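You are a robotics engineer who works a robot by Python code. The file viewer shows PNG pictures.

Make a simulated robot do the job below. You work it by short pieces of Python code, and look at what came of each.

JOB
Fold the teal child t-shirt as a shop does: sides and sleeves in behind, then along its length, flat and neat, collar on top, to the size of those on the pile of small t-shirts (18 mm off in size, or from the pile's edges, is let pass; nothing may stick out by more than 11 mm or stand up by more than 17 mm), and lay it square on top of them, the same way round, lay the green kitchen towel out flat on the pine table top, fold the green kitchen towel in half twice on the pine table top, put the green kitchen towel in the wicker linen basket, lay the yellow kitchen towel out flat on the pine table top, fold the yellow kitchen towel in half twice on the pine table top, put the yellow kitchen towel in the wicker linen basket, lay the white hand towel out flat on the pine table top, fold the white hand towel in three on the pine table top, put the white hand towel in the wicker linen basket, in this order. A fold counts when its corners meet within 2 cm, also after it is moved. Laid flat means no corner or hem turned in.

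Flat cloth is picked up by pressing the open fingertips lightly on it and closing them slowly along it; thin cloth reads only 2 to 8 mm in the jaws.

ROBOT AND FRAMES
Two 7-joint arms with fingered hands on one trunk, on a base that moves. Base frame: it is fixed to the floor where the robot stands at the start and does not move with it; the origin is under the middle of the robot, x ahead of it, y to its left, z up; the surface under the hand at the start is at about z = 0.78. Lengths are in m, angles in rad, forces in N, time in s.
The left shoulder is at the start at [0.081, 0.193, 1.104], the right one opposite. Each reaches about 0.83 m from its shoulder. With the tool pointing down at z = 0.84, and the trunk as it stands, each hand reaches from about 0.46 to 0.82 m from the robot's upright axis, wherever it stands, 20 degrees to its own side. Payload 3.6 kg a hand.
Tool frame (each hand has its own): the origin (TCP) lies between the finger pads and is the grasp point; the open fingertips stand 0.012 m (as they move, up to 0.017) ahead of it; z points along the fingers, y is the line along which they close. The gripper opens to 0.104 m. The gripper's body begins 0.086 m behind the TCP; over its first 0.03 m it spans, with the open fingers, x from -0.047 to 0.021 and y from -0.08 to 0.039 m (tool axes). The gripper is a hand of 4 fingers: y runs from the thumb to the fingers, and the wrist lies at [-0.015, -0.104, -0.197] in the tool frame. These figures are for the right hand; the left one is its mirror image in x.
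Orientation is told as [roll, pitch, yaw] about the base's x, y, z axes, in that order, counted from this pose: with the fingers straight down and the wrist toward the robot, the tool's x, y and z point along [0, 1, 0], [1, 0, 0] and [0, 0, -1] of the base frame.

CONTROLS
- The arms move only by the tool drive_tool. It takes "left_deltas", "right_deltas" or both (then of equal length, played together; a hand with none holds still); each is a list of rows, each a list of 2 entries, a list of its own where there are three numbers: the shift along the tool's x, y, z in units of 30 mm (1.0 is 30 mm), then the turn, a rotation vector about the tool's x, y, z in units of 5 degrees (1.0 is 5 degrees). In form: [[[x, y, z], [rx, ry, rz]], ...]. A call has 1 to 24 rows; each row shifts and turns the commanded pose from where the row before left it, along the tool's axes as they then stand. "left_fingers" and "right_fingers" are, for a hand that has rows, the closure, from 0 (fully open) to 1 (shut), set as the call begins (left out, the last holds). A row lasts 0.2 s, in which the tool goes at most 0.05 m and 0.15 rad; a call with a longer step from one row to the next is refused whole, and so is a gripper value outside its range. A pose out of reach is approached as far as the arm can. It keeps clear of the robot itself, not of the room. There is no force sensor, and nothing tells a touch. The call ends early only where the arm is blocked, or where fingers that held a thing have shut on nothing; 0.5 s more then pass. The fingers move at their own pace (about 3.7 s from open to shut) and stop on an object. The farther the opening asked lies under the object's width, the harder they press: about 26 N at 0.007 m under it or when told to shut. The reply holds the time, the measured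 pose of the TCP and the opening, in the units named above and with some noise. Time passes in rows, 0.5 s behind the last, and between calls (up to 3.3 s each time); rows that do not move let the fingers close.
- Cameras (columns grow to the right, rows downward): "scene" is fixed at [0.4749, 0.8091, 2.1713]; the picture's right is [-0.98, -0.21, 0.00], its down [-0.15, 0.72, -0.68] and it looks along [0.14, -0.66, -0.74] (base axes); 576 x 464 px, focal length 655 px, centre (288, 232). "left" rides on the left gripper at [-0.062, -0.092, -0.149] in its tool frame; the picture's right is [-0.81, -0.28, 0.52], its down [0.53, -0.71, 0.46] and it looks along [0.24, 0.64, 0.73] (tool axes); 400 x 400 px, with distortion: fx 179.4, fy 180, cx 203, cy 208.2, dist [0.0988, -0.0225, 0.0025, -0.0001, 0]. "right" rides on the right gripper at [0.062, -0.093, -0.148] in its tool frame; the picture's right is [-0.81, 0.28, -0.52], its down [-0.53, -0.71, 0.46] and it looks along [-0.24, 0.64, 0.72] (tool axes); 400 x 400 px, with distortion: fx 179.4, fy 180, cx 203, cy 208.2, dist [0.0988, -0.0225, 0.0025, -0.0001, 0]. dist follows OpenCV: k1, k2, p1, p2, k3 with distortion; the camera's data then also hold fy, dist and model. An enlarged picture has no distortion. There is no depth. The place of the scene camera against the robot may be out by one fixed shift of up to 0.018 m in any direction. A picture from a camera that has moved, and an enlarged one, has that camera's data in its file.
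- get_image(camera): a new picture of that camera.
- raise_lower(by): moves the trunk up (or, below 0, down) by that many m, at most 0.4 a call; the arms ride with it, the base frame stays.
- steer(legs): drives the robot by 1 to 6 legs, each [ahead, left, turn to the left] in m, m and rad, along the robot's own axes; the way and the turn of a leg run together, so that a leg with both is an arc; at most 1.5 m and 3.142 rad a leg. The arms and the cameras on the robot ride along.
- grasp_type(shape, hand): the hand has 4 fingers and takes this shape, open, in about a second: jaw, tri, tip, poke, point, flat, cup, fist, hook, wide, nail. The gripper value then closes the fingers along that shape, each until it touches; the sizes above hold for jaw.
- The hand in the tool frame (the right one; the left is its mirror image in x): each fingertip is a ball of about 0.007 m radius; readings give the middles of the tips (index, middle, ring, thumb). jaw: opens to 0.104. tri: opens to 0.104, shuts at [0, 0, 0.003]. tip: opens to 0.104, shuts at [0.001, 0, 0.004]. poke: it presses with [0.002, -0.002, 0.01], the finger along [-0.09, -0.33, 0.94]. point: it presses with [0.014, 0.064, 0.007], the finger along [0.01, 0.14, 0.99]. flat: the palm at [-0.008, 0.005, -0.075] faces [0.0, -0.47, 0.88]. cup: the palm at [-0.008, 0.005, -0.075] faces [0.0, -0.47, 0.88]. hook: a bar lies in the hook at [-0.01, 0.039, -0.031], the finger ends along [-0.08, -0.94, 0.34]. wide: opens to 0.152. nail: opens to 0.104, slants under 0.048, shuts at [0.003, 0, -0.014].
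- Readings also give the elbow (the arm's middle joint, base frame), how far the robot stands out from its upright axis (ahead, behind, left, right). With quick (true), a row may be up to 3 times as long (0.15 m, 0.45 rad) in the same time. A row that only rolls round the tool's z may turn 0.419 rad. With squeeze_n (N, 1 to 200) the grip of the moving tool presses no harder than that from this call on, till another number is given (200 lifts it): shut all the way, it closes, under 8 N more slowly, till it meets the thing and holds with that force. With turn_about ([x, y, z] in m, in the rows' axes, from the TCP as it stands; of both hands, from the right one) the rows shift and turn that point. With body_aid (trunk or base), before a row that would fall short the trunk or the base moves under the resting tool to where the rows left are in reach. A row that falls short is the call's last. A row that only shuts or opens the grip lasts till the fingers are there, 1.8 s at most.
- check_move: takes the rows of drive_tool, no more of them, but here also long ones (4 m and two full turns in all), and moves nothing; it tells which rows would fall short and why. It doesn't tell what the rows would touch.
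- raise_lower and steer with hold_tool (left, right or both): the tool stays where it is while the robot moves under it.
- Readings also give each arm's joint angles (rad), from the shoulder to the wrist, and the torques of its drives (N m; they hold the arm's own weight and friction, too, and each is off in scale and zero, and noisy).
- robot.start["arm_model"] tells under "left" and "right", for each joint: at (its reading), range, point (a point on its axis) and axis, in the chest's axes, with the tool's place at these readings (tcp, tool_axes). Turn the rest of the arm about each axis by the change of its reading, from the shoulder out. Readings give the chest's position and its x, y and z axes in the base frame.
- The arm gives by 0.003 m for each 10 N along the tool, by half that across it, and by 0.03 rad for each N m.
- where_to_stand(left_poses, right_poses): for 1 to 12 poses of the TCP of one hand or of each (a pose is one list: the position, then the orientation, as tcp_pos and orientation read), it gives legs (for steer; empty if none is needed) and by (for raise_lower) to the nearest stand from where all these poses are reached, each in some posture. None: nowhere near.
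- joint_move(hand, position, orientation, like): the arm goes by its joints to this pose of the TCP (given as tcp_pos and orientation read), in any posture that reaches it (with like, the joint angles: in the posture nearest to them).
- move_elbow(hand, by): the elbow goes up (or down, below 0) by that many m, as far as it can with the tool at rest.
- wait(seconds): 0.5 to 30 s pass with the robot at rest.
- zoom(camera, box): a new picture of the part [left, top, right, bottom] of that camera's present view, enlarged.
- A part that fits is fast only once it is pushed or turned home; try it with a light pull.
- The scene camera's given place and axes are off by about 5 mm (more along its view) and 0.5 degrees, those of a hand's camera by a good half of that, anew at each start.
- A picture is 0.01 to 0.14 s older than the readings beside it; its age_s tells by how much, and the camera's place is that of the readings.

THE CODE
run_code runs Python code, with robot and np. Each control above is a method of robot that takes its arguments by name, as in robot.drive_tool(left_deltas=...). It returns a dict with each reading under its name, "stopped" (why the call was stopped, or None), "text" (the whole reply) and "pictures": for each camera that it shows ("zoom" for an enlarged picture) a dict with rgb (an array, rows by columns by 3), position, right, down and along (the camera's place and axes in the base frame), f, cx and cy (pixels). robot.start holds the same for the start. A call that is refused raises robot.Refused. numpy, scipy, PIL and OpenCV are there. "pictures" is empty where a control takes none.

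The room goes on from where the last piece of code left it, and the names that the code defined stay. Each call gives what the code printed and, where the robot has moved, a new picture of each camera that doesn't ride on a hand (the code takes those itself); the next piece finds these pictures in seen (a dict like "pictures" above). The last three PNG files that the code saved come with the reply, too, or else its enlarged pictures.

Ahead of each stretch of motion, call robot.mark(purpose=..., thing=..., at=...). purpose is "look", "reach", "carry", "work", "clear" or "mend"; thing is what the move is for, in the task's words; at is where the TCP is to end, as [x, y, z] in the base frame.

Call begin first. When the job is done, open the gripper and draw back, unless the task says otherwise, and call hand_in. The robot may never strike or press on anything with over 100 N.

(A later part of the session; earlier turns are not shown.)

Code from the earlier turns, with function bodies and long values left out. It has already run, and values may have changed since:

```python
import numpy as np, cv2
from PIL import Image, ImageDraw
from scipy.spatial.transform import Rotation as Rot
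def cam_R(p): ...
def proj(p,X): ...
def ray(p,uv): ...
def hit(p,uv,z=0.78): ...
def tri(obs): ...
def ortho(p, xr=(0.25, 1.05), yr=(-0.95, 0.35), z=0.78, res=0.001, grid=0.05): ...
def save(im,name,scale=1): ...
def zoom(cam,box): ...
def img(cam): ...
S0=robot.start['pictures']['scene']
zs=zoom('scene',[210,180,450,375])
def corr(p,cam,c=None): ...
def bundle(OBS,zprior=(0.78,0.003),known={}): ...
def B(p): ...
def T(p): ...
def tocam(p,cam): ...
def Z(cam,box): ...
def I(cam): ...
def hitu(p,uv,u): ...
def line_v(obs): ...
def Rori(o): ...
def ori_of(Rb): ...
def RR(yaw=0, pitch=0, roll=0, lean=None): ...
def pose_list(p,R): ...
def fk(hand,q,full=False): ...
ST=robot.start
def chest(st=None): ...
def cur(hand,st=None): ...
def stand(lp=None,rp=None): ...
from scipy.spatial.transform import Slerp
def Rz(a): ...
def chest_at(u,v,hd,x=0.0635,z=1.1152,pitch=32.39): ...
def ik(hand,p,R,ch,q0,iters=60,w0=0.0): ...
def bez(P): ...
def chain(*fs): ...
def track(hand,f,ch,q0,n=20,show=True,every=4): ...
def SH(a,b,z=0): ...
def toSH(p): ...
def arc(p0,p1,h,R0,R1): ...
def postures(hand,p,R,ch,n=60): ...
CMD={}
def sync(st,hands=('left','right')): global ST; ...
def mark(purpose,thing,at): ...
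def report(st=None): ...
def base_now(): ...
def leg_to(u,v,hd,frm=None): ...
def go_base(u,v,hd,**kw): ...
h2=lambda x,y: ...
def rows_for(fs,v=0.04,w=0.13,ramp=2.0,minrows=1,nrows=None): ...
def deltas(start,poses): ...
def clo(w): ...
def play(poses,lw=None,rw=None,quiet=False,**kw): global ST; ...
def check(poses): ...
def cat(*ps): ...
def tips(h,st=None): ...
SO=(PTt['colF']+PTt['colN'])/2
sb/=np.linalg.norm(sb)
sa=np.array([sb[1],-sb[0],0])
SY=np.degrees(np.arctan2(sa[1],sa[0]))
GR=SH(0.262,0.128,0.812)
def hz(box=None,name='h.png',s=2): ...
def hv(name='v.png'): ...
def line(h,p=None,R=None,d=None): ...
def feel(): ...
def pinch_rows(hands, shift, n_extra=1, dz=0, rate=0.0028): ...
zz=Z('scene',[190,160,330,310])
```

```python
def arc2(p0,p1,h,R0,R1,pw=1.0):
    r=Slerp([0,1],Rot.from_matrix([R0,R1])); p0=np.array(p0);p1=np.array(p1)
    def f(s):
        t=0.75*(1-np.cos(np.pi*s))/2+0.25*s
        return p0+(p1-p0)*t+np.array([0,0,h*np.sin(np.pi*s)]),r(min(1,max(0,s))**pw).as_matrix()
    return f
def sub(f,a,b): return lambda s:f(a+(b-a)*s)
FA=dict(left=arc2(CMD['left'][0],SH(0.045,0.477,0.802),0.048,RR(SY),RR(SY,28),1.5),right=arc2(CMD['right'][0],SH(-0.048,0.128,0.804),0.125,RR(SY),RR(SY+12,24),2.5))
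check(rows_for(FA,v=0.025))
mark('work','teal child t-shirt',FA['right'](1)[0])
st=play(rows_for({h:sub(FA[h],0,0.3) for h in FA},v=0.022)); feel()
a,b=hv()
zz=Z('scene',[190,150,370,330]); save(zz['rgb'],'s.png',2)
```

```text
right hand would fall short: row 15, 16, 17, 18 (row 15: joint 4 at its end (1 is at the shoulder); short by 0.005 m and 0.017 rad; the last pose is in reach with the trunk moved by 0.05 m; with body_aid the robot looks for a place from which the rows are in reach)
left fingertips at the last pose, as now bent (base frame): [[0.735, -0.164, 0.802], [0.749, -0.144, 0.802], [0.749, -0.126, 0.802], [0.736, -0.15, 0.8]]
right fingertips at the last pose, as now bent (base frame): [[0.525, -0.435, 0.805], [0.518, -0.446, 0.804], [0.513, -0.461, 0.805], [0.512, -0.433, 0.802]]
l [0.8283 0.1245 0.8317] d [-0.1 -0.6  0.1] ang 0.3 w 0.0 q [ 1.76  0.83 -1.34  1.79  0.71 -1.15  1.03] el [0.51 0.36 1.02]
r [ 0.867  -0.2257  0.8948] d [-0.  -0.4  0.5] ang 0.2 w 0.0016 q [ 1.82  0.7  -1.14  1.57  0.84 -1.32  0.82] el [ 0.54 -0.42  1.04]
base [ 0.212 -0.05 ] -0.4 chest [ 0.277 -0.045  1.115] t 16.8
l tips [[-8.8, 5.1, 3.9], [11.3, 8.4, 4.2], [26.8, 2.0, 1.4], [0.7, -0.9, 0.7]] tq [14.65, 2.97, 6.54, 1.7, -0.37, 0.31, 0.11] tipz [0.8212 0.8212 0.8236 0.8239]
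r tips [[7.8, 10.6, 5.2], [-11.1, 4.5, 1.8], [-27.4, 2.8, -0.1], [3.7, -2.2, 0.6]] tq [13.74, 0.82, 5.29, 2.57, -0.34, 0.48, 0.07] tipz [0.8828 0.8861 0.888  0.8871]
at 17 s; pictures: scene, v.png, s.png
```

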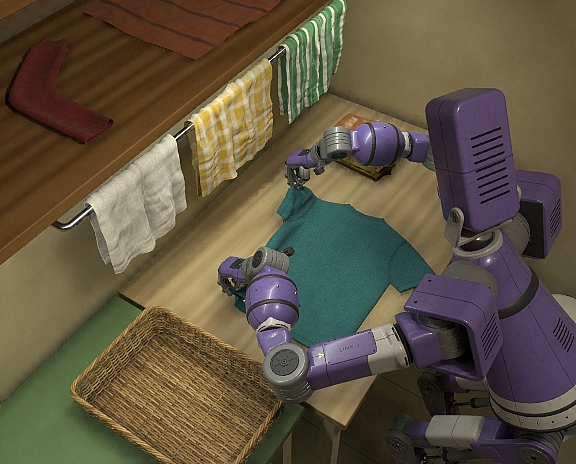

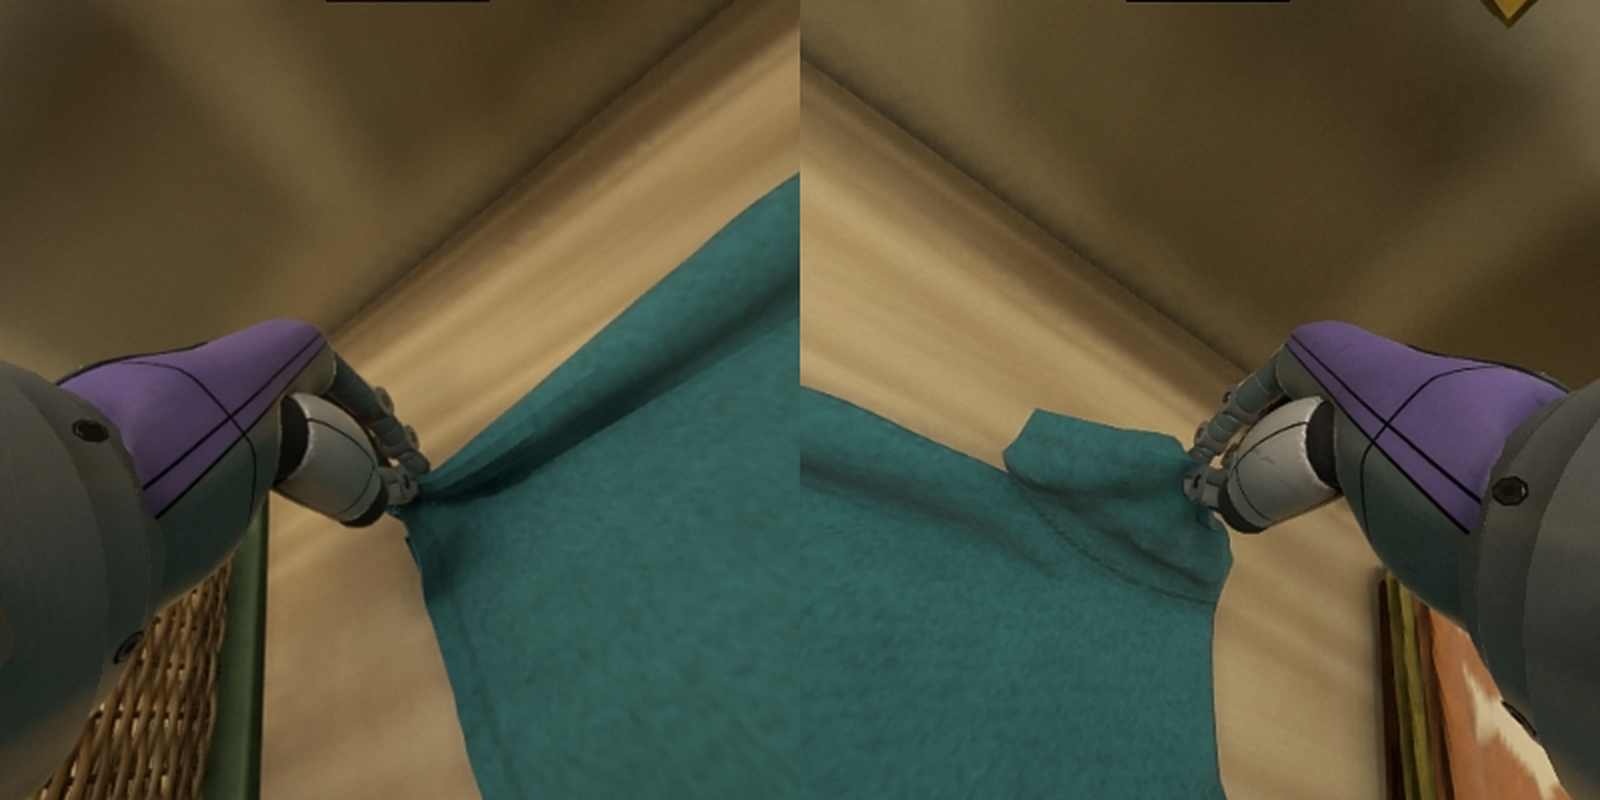

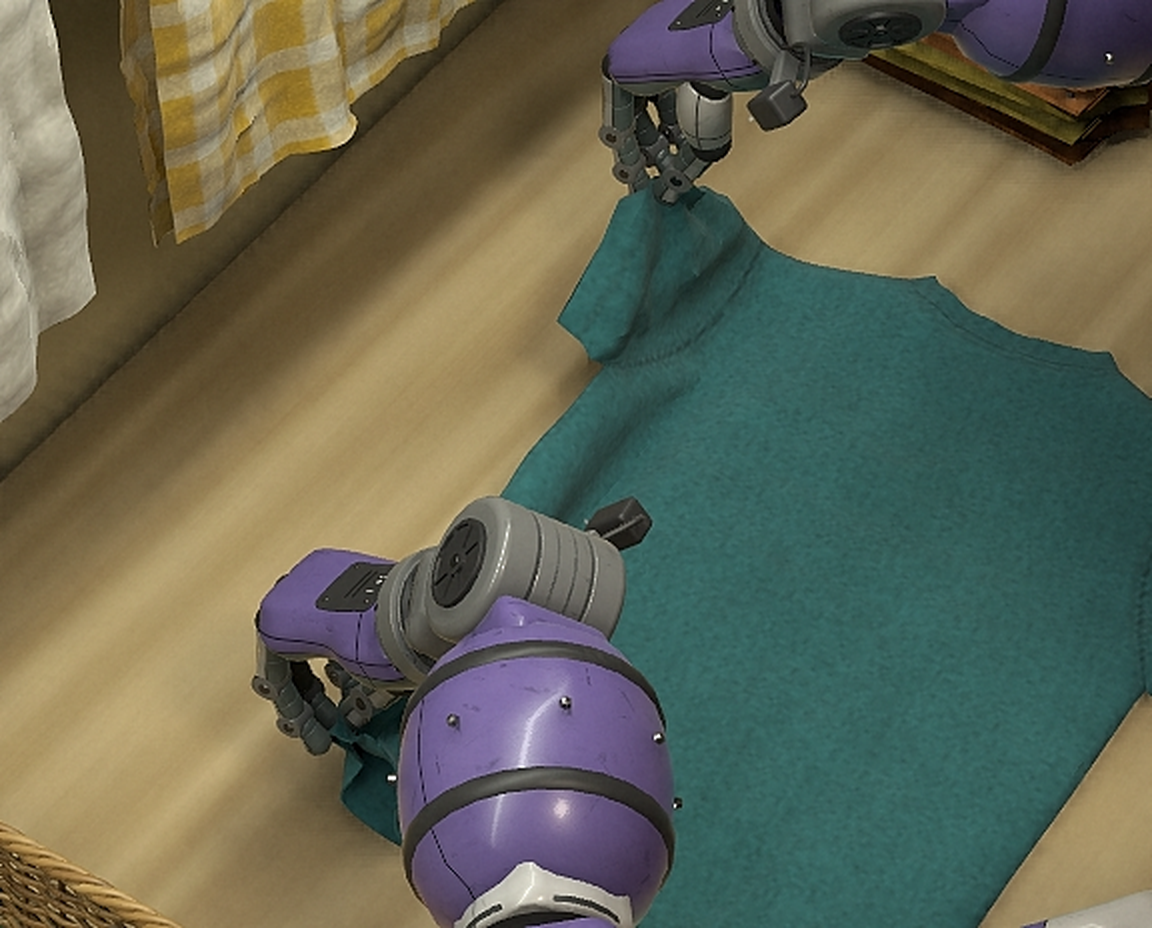

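```python
FB=dict(left=bez([CMD['left'],(SH(0.11,0.482,0.845),RR(SY,10)),(SH(0.085,0.484,0.838),RR(SY,16))]),
        right=bez([CMD['right'],(SH(0.12,0.120,0.945),RR(SY+4,3)),(SH(0.03,0.120,0.905),RR(SY+8,6))]))
print([toSH(CMD[h][0]) for h in CMD])
st=play(rows_for(FB,v=0.025)); 
a,b=hv()
zz=Z('scene',[200,150,380,330]); save(zz['rgb'],'s.png',2)
```

```text
[array([0.1320574, 0.477    ]), array([0.18235542, 0.128     ])]
l [0.7819 0.134  0.8383] d [0.4 0.3 0.3] ang 0.3 w 0.0 q [ 1.64  1.01 -1.34  2.1   0.38 -1.13  1.27] el [0.47 0.4  1.02]
r [ 0.7146 -0.2284  0.9059] d [ 0.2 -0.1  0.9] ang 0.2 w 0.0016 q [ 1.7   1.09 -1.12  2.29  0.82 -1.35  1.05] el [ 0.45 -0.5   1.04]
base [ 0.212 -0.05 ] -0.4 chest [ 0.277 -0.045  1.115] t 19.2
at 20 s; pictures: scene, v.png, s.png
```

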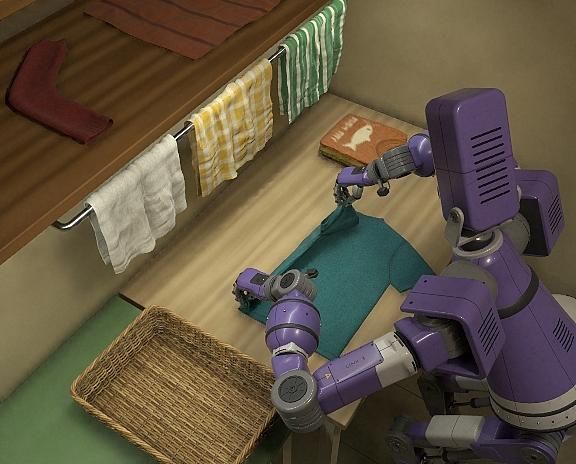

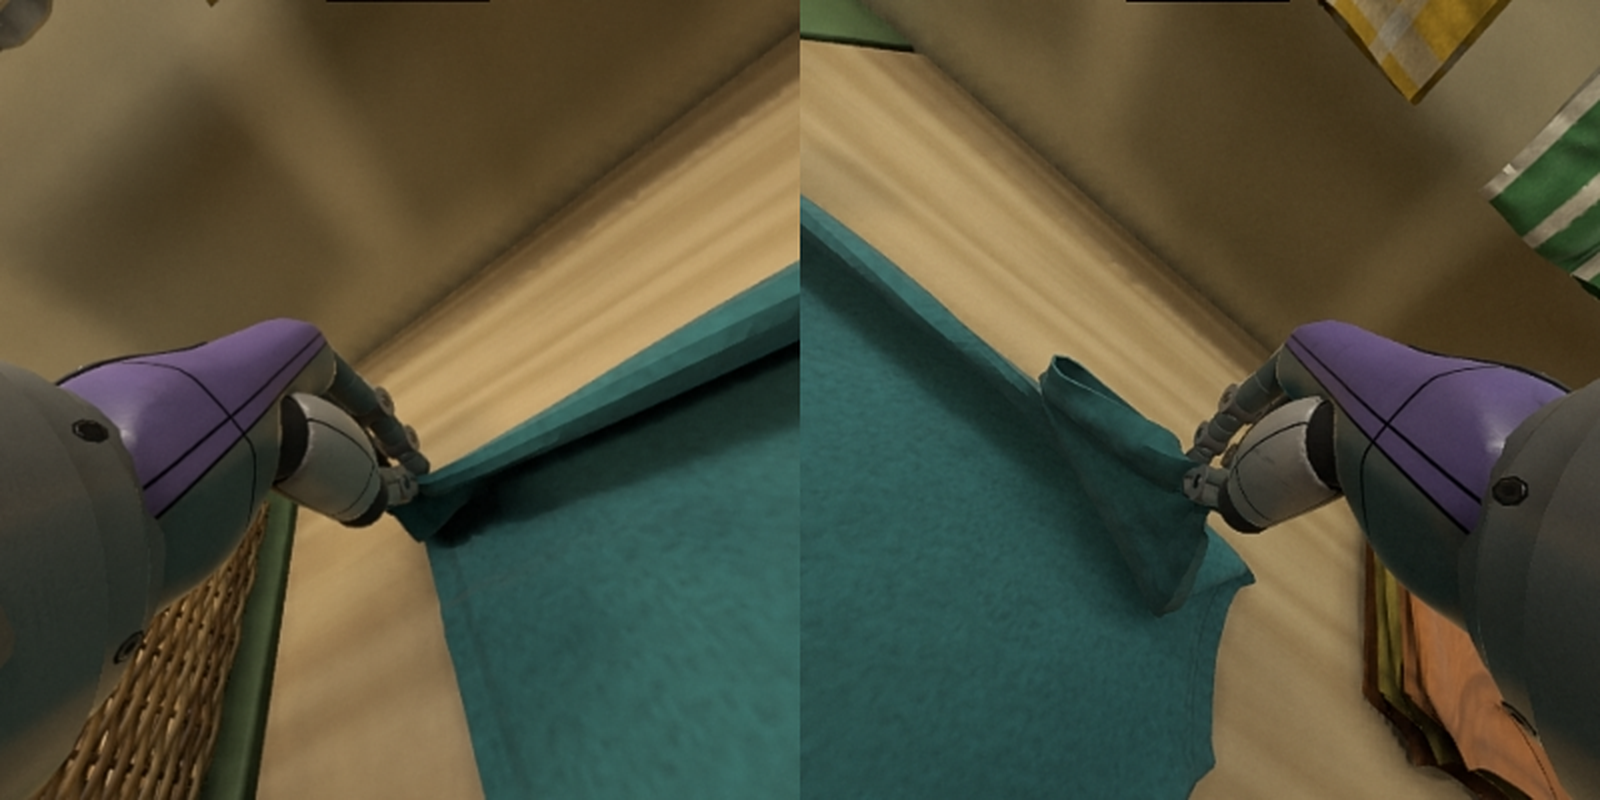

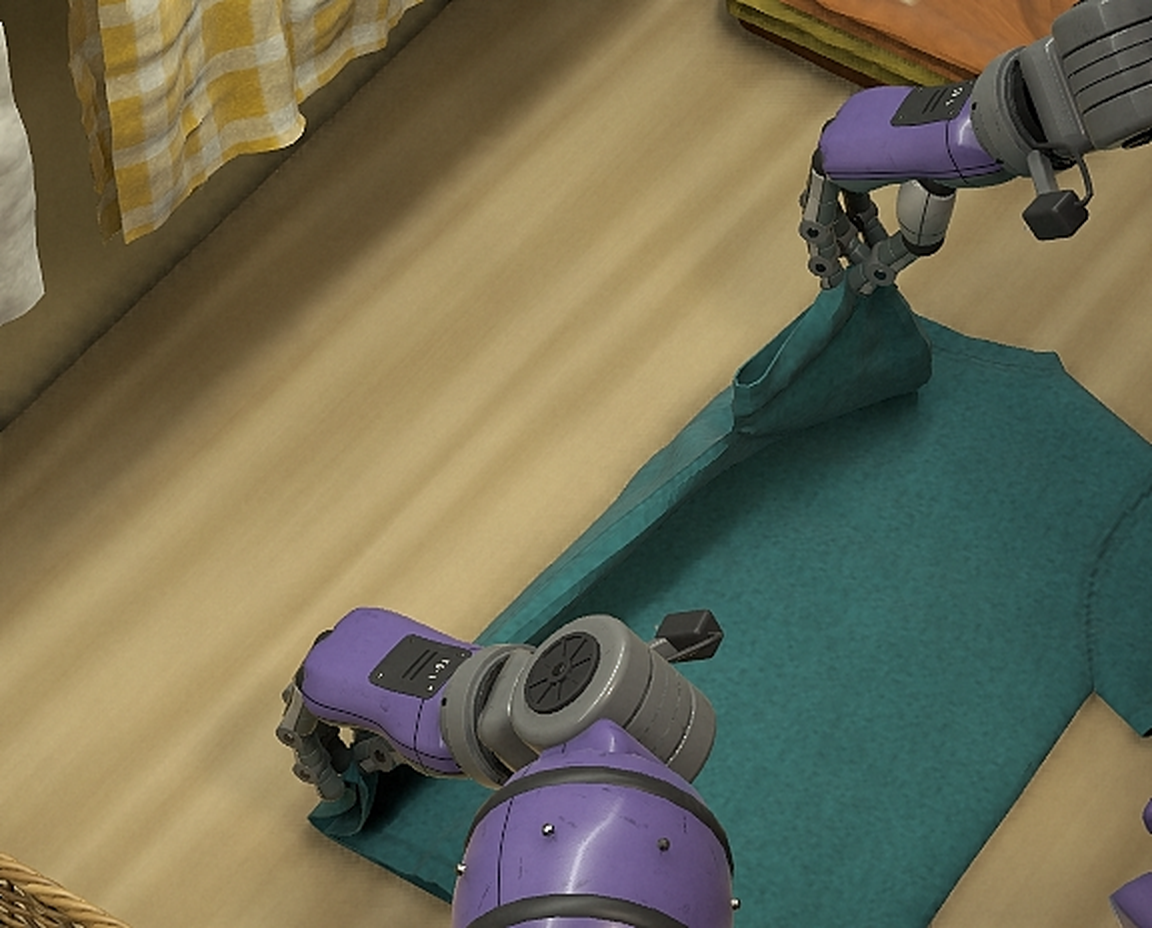

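```python
FC=dict(left=bez([CMD['left'],(SH(0.055,0.483,0.825),RR(SY,22)),(SH(0.043,0.481,0.803),RR(SY,28))]),
        right=bez([CMD['right'],(SH(-0.035,0.123,0.865),RR(SY+12,8)),(SH(-0.052,0.126,0.806),RR(SY+14,20))]))
Pn=rows_for(FC,v=0.025); check(Pn)
st=play(Pn)
a,b=hv()
zz=Z('scene',[220,170,400,350]); save(zz['rgb'],'s.png',2)
def orthoSH(p,ar=(-0.32,0.32),br=(-0.05,0.55),z=0.785,res=0.0006,grid=0.05):
    q=dict(p); M=np.array([sa,sb,[0,0,1]]); q['position']=M@(np.array(p['position'])-SO)
    for k in('right','down','along'): q[k]=M@np.array(p[k])
    return ortho(q,ar,br,z,res,grid)
save(orthoSH(zz,(-0.2,0.2),(-0.05,0.55),0.786,0.0005,0.02),'o.png')
```

```text
right hand would fall short: row 5, 6, 7 (row 5: joint 4 at its end (1 is at the shoulder); short by 0.009 m and 0.017 rad; the last pose is in reach with the trunk moved by 0.05 m; with body_aid the robot looks for a place from which the rows are in reach)
left fingertips at the last pose, as now bent (base frame): [[0.739, -0.156, 0.802], [0.749, -0.139, 0.803], [0.749, -0.122, 0.803], [0.737, -0.145, 0.802]]
right fingertips at the last pose, as now bent (base frame): [[0.523, -0.429, 0.805], [0.512, -0.446, 0.806], [0.508, -0.462, 0.807], [0.51, -0.43, 0.805]]
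l [0.7504 0.1331 0.8172] d [10.9  1.  14.2] ang 4.4 w 0.0 q [ 1.47  1.06 -1.36  2.23  0.04 -1.13  1.44] el [0.44 0.41 1.  ]
r [ 0.6574 -0.2234  0.8525] d [24.7 -3.8 46.5] ang 8.5 w 0.0016 q [ 1.45  1.24 -1.19  2.51  0.45 -1.19  1.2 ] el [ 0.39 -0.52  1.03]
base [ 0.212 -0.05 ] -0.4 chest [ 0.277 -0.045  1.115] t 21.3
at 22 s; pictures: scene, v.png, s.png, o.png
```

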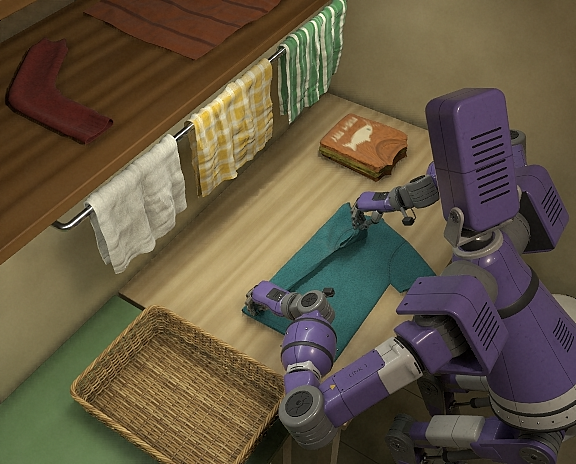

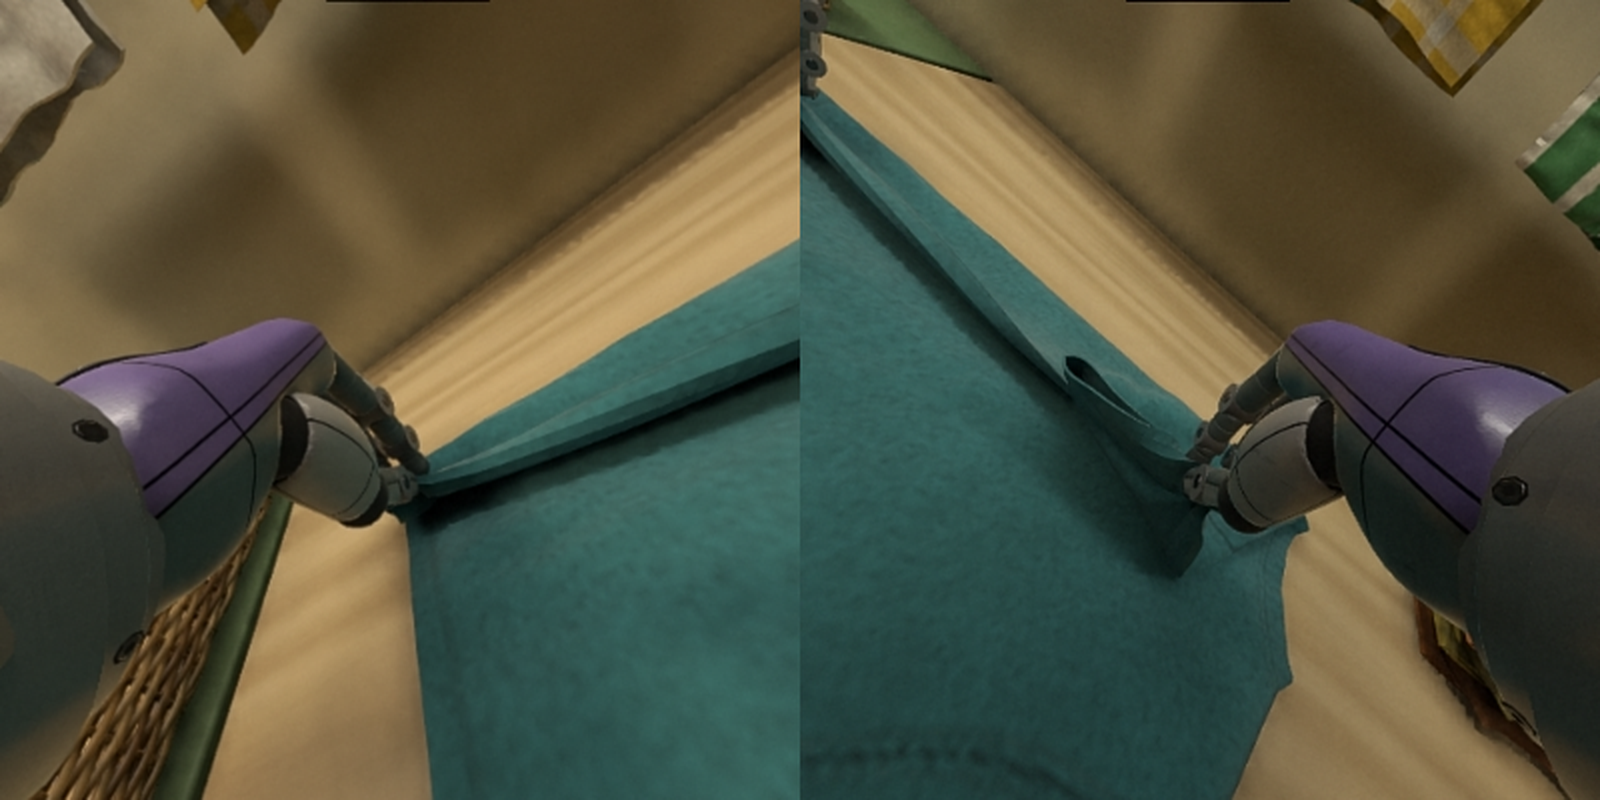

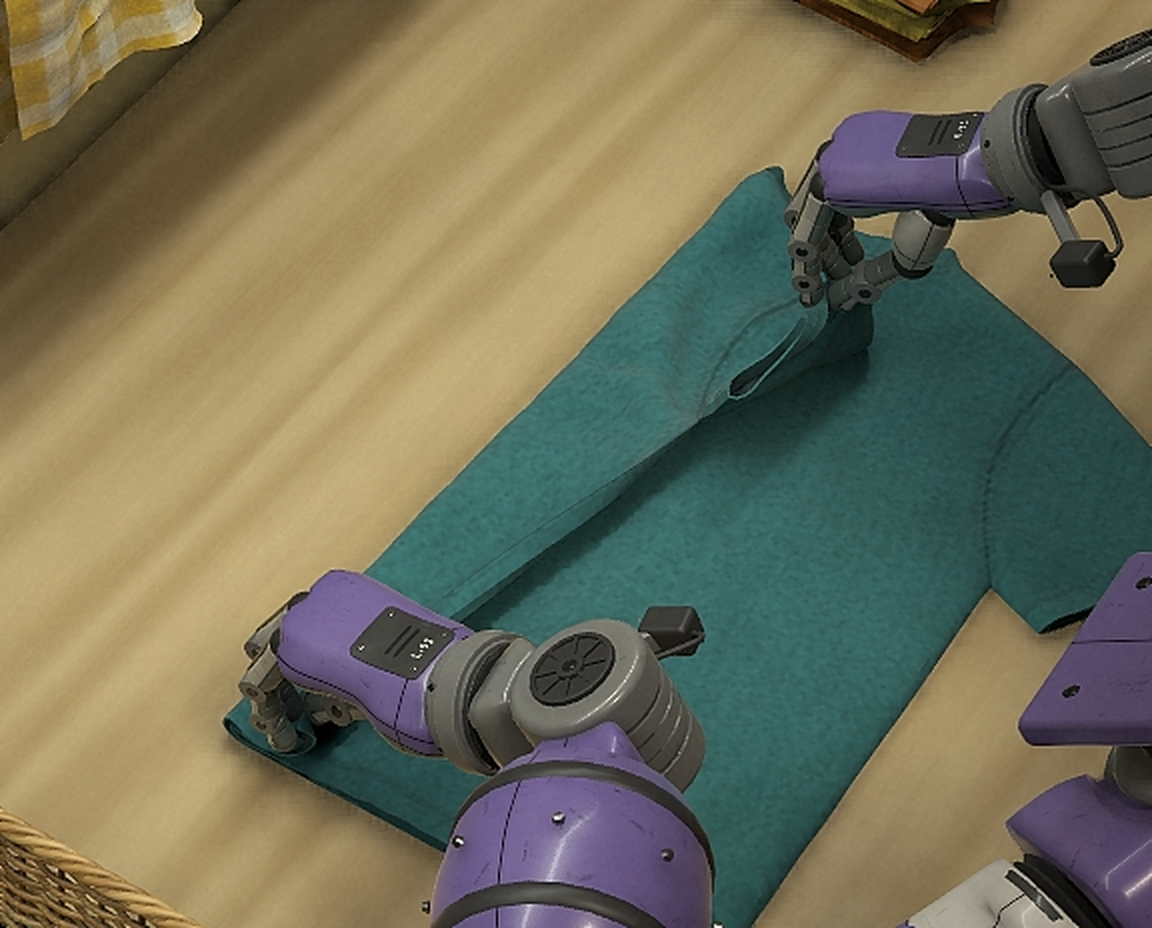

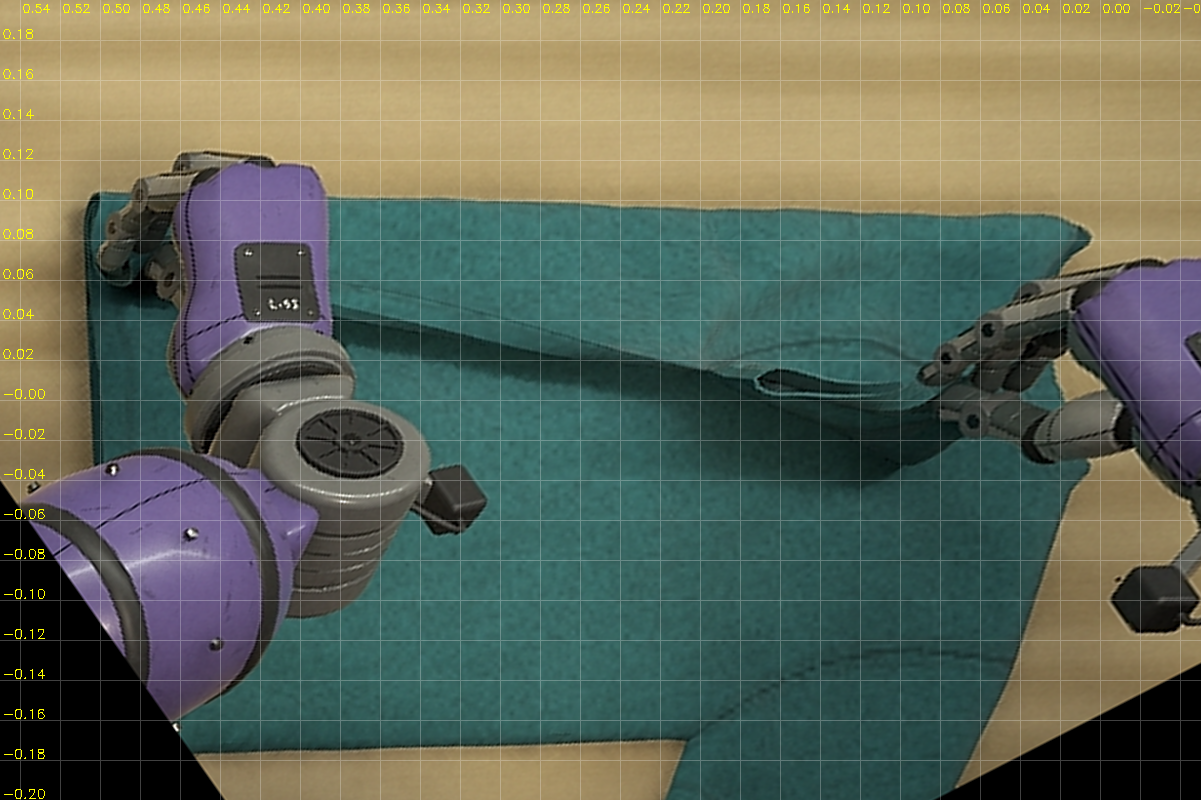

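```python
import os,glob
print(ST['text'][-900:])
fl=sorted(glob.glob('*.png')+glob.glob('*/*.png')); print(fl)
```

```text
ion: [0.0, -0.206, -0.197]
right_grip_width: 0.0016
right_shape: jaw
right_fingertips: [[0.0078, 0.0106, 0.0052], [-0.0111, 0.0045, 0.0018], [-0.0274, 0.0028, -0.0001], [0.0048, -0.0012, 0.0022]]
right_joint angles: [1.45, 1.237, -1.192, 2.512, 0.447, -1.19, 1.201]
right_joint torques: [7.17, 4.17, 4.61, 3.4, -0.61, 0.22, 0.11]
right_elbow: [0.177, -0.632, 1.032]
right hand out of reach, approached as far as the arm can: row 5 (row 5: joint 4 at its end (1 is at the shoulder); short by 0.009 m and 0.017 rad)
left joints allow a turn about the tool's z of: [0.873, -1.047]
right joints allow a turn about the tool's z of: [0.0, -4.363]
trunk travel left (down, up): [-0.336, 0.2]
robot x, y, heading: [0.1795, -0.1241, -0.379]
stands out: [0.57, 0.28, 0.52, 0.54]
chest position: [0.2416, -0.1424, 1.1149]
chest axes: [[0.7837, -0.3138, -0.536], [0.3718, 0.9283, 0.0], [0.4976, -0.1993, 0.8442]]
['a.png', 'b.png', 'c.png', 'h.png', 'h0.png', 'h1.png', 'o.png', 'pics/000_left.png', 'pics/000_right.png', 'pics/000_scene.png', 'pics/001_scene.png', 'pics/002_left.png', 'pics/003_right.png', 'pics/004_zoom.png', 'pics/005_zoom.png', 'pics/006_zoom.png', 'pics/007_zoom.png', 'pics/008_zoom.png', 'pics/009_zoom.png', 'pics/010_zoom.png', 'pics/011_zoom.png', 'pics/012_zoom.png', 'pics/013_zoom.png', 'pics/014_zoom.png', 'pics/015_zoom.png', 'pics/016_zoom.png', 'pics/017_zoom.png', 'pics/018_zoom.png', 'pics/019_zoom.png', 'pics/020_zoom.png', 'pics/021_zoom.png', 'pics/024_scene.png', 'pics/036_zoom.png', 'pics/037_zoom.png', 'pics/038_scene.png', 'pics/040_scene.png', 'pics/041_zoom.png', 'pics/042_right.png', 'pics/044_left.png', 'pics/045_right.png', 'pics/046_scene.png',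 'pics/047_zoom.png', 'pics/048_zoom.png', 'pics/049_zoom.png', 'pics/050_zoom.png', 'pics/051_zoom.png', 'pics/052_zoom.png', 'pics/055_scene.png', 'pics/057_zoom.png', 'pics/058_zoom.png', 'pics/059_scene.png', 'pics/061_zoom.png', 'pics/062_zoom.png', 'pics/063_scene.png', 'pics/065_zoom.png', 'pics/066_zoom.png', 'pics/067_zoom.png', 'pics/068_scene.png', 'pics/070_zoom.png', 'pics/071_zoom.png', 'pics/072_scene.png', 'pics/075_left.png', 'pics/076_right.png', 'pics/077_zoom.png', 'pics/078_scene.png', 'pics/080_left.png', 'pics/081_right.png', 'pics/082_zoom.png', 'pics/083_scene.png', 'pics/086_left.png', 'pics/087_right.png', 'pics/088_zoom.png', 'pics/089_scene.png', 's.png', 's0.png', 'v.png', 'zp.png', 'zs.png']
at 22 s; pictures: none, as the robot has not moved
```

```python
ims=[]
for n in('063','068','072','078','083','089'):
    p=dict(S0); p['rgb']=np.array(Image.open('pics/%s_scene.png'%n).convert('RGB')); ims.append(orthoSH(tocam(p,'scene'),(-0.24,0.16),(-0.03,0.27),0.784,0.0007,0.02))
save(np.vstack([np.hstack(ims[:3]),np.hstack(ims[3:])]),'o.png')
save(orthoSH(tocam(zs,'scene'),(-0.24,0.2),(-0.05,0.55),0.784,0.0005,0.02),'a.png')
```

```text
at 22 s; pictures: o.png, a.png
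```

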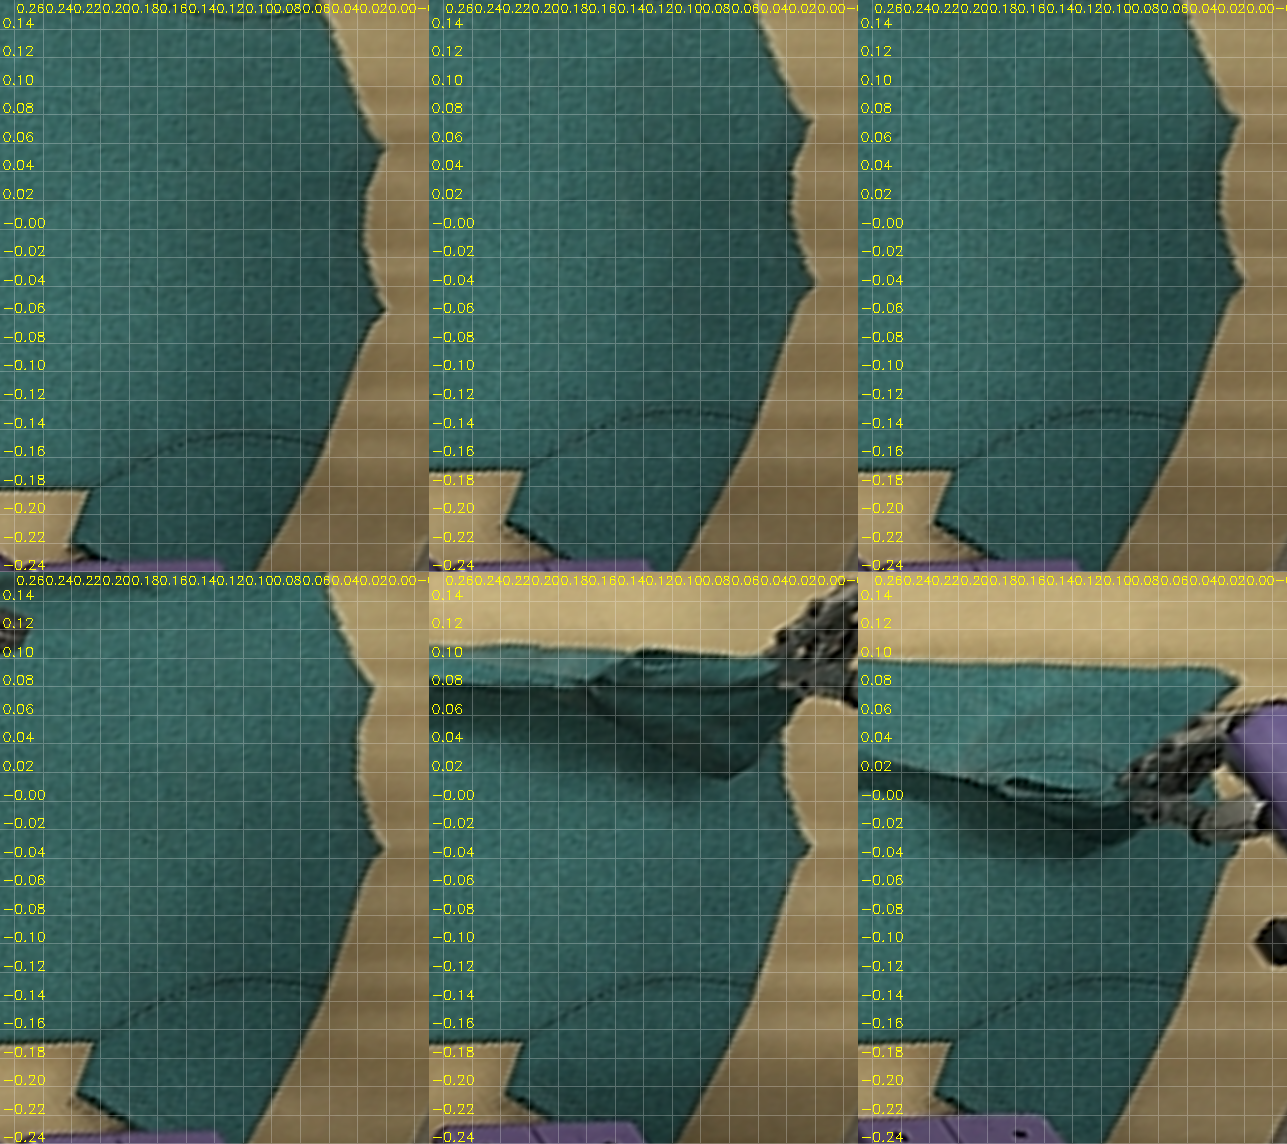

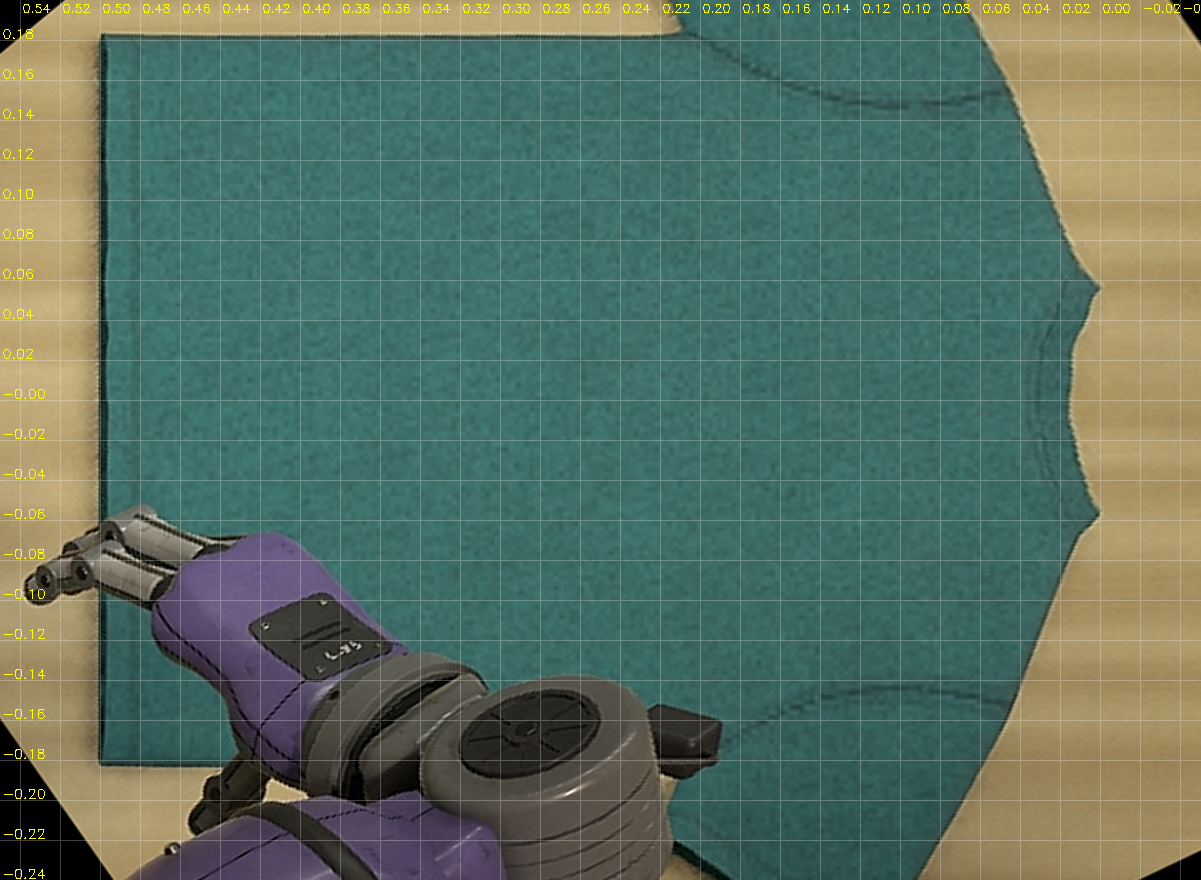

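```python
def check(poses,verbose=False):
    n=len(next(iter(poses.values()))); idx=np.unique(np.linspace(0,n-1,min(n,24)).round().astype(int))
    r=robot.check_move(**{h+'_deltas':deltas(CMD[h],[poses[h][i] for i in idx]) for h in poses})
    ok='fall short' not in r['text']
    if verbose or not ok: print('\n'.join(x for x in r['text'].split('\n') if 'fingertips' not in x))
    return ok
def go(poses,**kw):
    if not check(poses): raise RuntimeError('not in reach')
    st=play(poses,**kw)
    if 'out of reach' in st['text']: print('SHORT',[x for x in st['text'].split('\n') if 'out of reach' in x]); sync(st)
    return st
sync(ST)
from scipy.interpolate import CubicSpline
from scipy.spatial.transform import RotationSpline
def poly(P,r=0.3):
    # polyline with rounded corners (quadratic blends)
    if len(P)==2: return bez(P)
    fs=[];prev=P[0]
    for i in range(1,len(P)-1):
        a=bez([P[i],P[i-1]])(r); b=bez([P[i],P[i+1]])(r)
        fs+= [bez([prev,a]),bez([a,P[i],b])]; prev=b
    fs.append(bez([prev,P[-1]])); return chain(*fs)
FD=dict(left=poly([CMD['left'],(SH(0.085,0.482,0.843),RR(SY,14)),(SH(0.108,0.481,0.832),RR(SY,12))]),
        right=poly([CMD['right'],(SH(0.090,0.125,0.950),RR(SY+6,3)),(SH(0.130,0.126,0.915),RR(SY+4,0))]))
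mark('mend','teal child t-shirt',SH(0.13,0.126,0.915))
st=go(rows_for(FD,v=0.025))
a,b=hv()
zz=Z('scene',[220,170,400,350]); save(zz['rgb'],'s.png',2)
save(orthoSH(zz,(-0.2,0.2),(-0.05,0.55),0.786,0.0005,0.02),'o.png')
```

```text
l [0.8046 0.1301 0.833 ] d [0.2 0.1 1. ] ang 0.2 w 0.0 q [ 1.69  0.94 -1.34  1.97  0.5  -1.12  1.18] el [0.49 0.38 1.02]
r [ 0.8147 -0.2253  0.9141] d [ 0.   0.3 -0.9] ang 0.2 w 0.0016 q [ 1.83  0.81 -1.14  1.8   0.92 -1.39  0.86] el [ 0.52 -0.45  1.05]
base [ 0.212 -0.05 ] -0.4 chest [ 0.277 -0.045  1.115] t 24.1
at 24 s; pictures: scene, v.png, s.png, o.png
```

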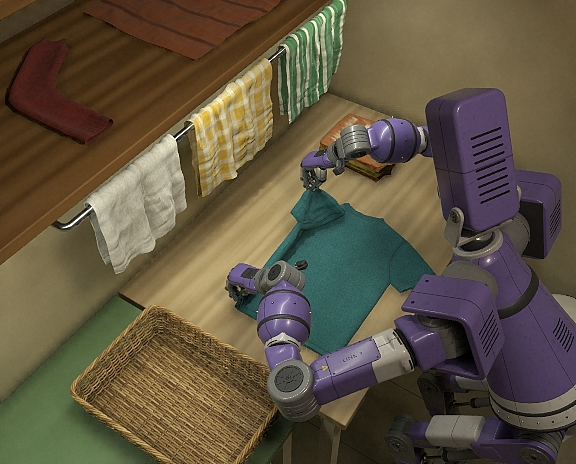

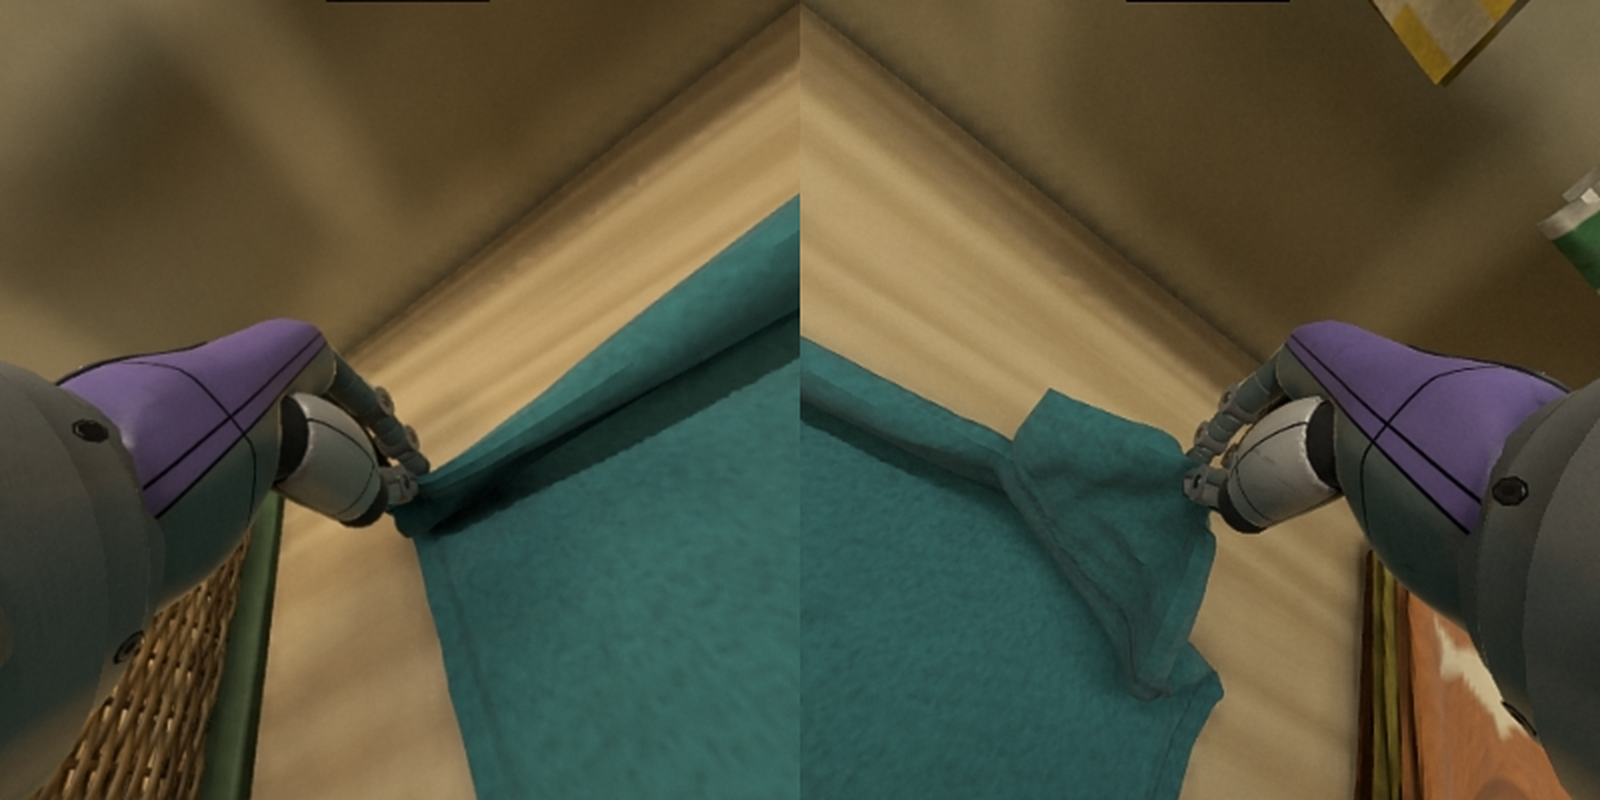

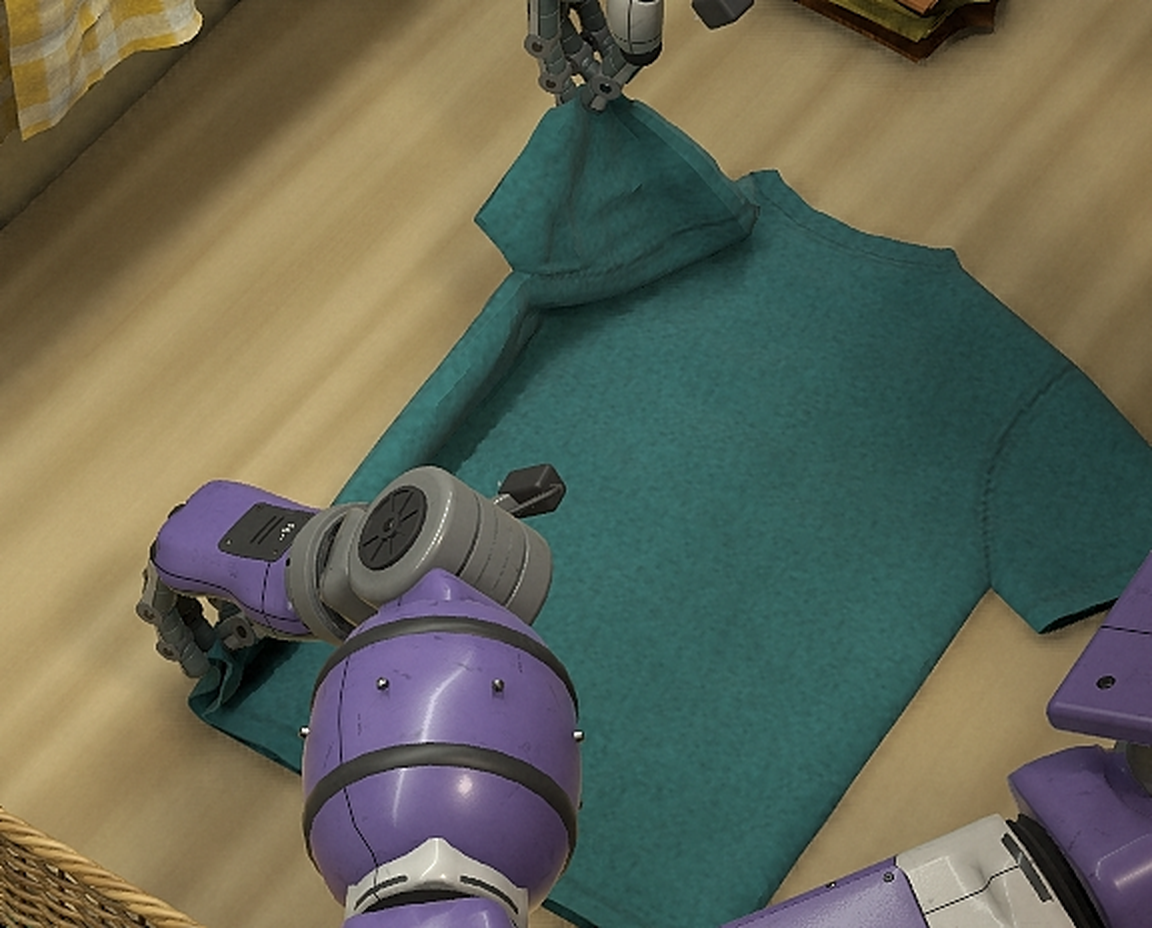

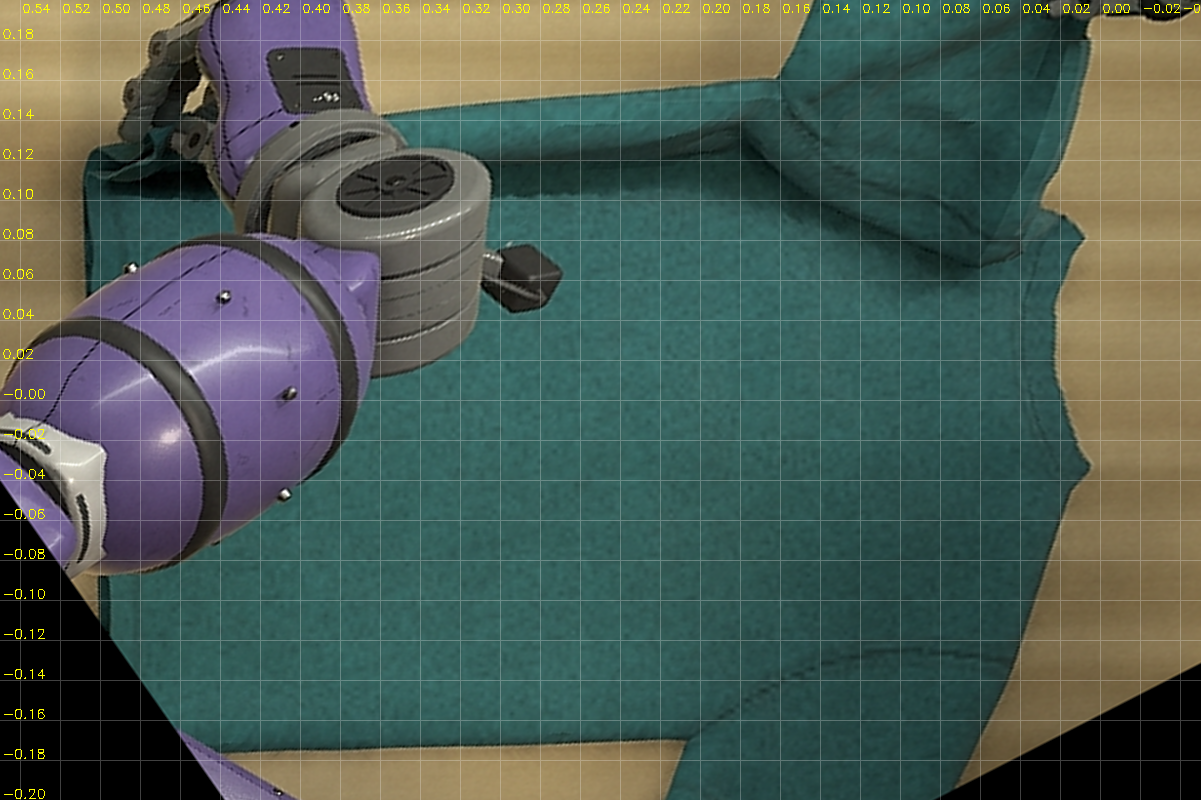

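```python
FD=dict(right=bez([CMD['right'],(SH(0.188,0.140,0.903),RR(SY+2,-4))]))
st=go(rows_for(FD,v=0.02))
a,b=hv()
zz=Z('scene',[220,150,400,330]); save(zz['rgb'],'s.png',2)
save(orthoSH(zz,(-0.2,0.2),(-0.05,0.55),0.786,0.0005,0.02),'o.png')
```

```text
l [0.8046 0.1301 0.8332] d [0.2 0.1 1.2] ang 0.2 w 0.0 q [ 1.69  0.94 -1.34  1.97  0.5  -1.12  1.18] el [0.49 0.38 1.02]
r [ 0.873  -0.2136  0.9022] d [-0.1 -0.1 -0.8] ang 0.2 w 0.0016 q [ 1.88  0.61 -1.15  1.43  0.94 -1.37  0.73] el [ 0.56 -0.4   1.05]
base [ 0.212 -0.05 ] -0.4 chest [ 0.277 -0.045  1.115] t 26.1
at 26 s; pictures: scene, v.png, s.png, o.png
```

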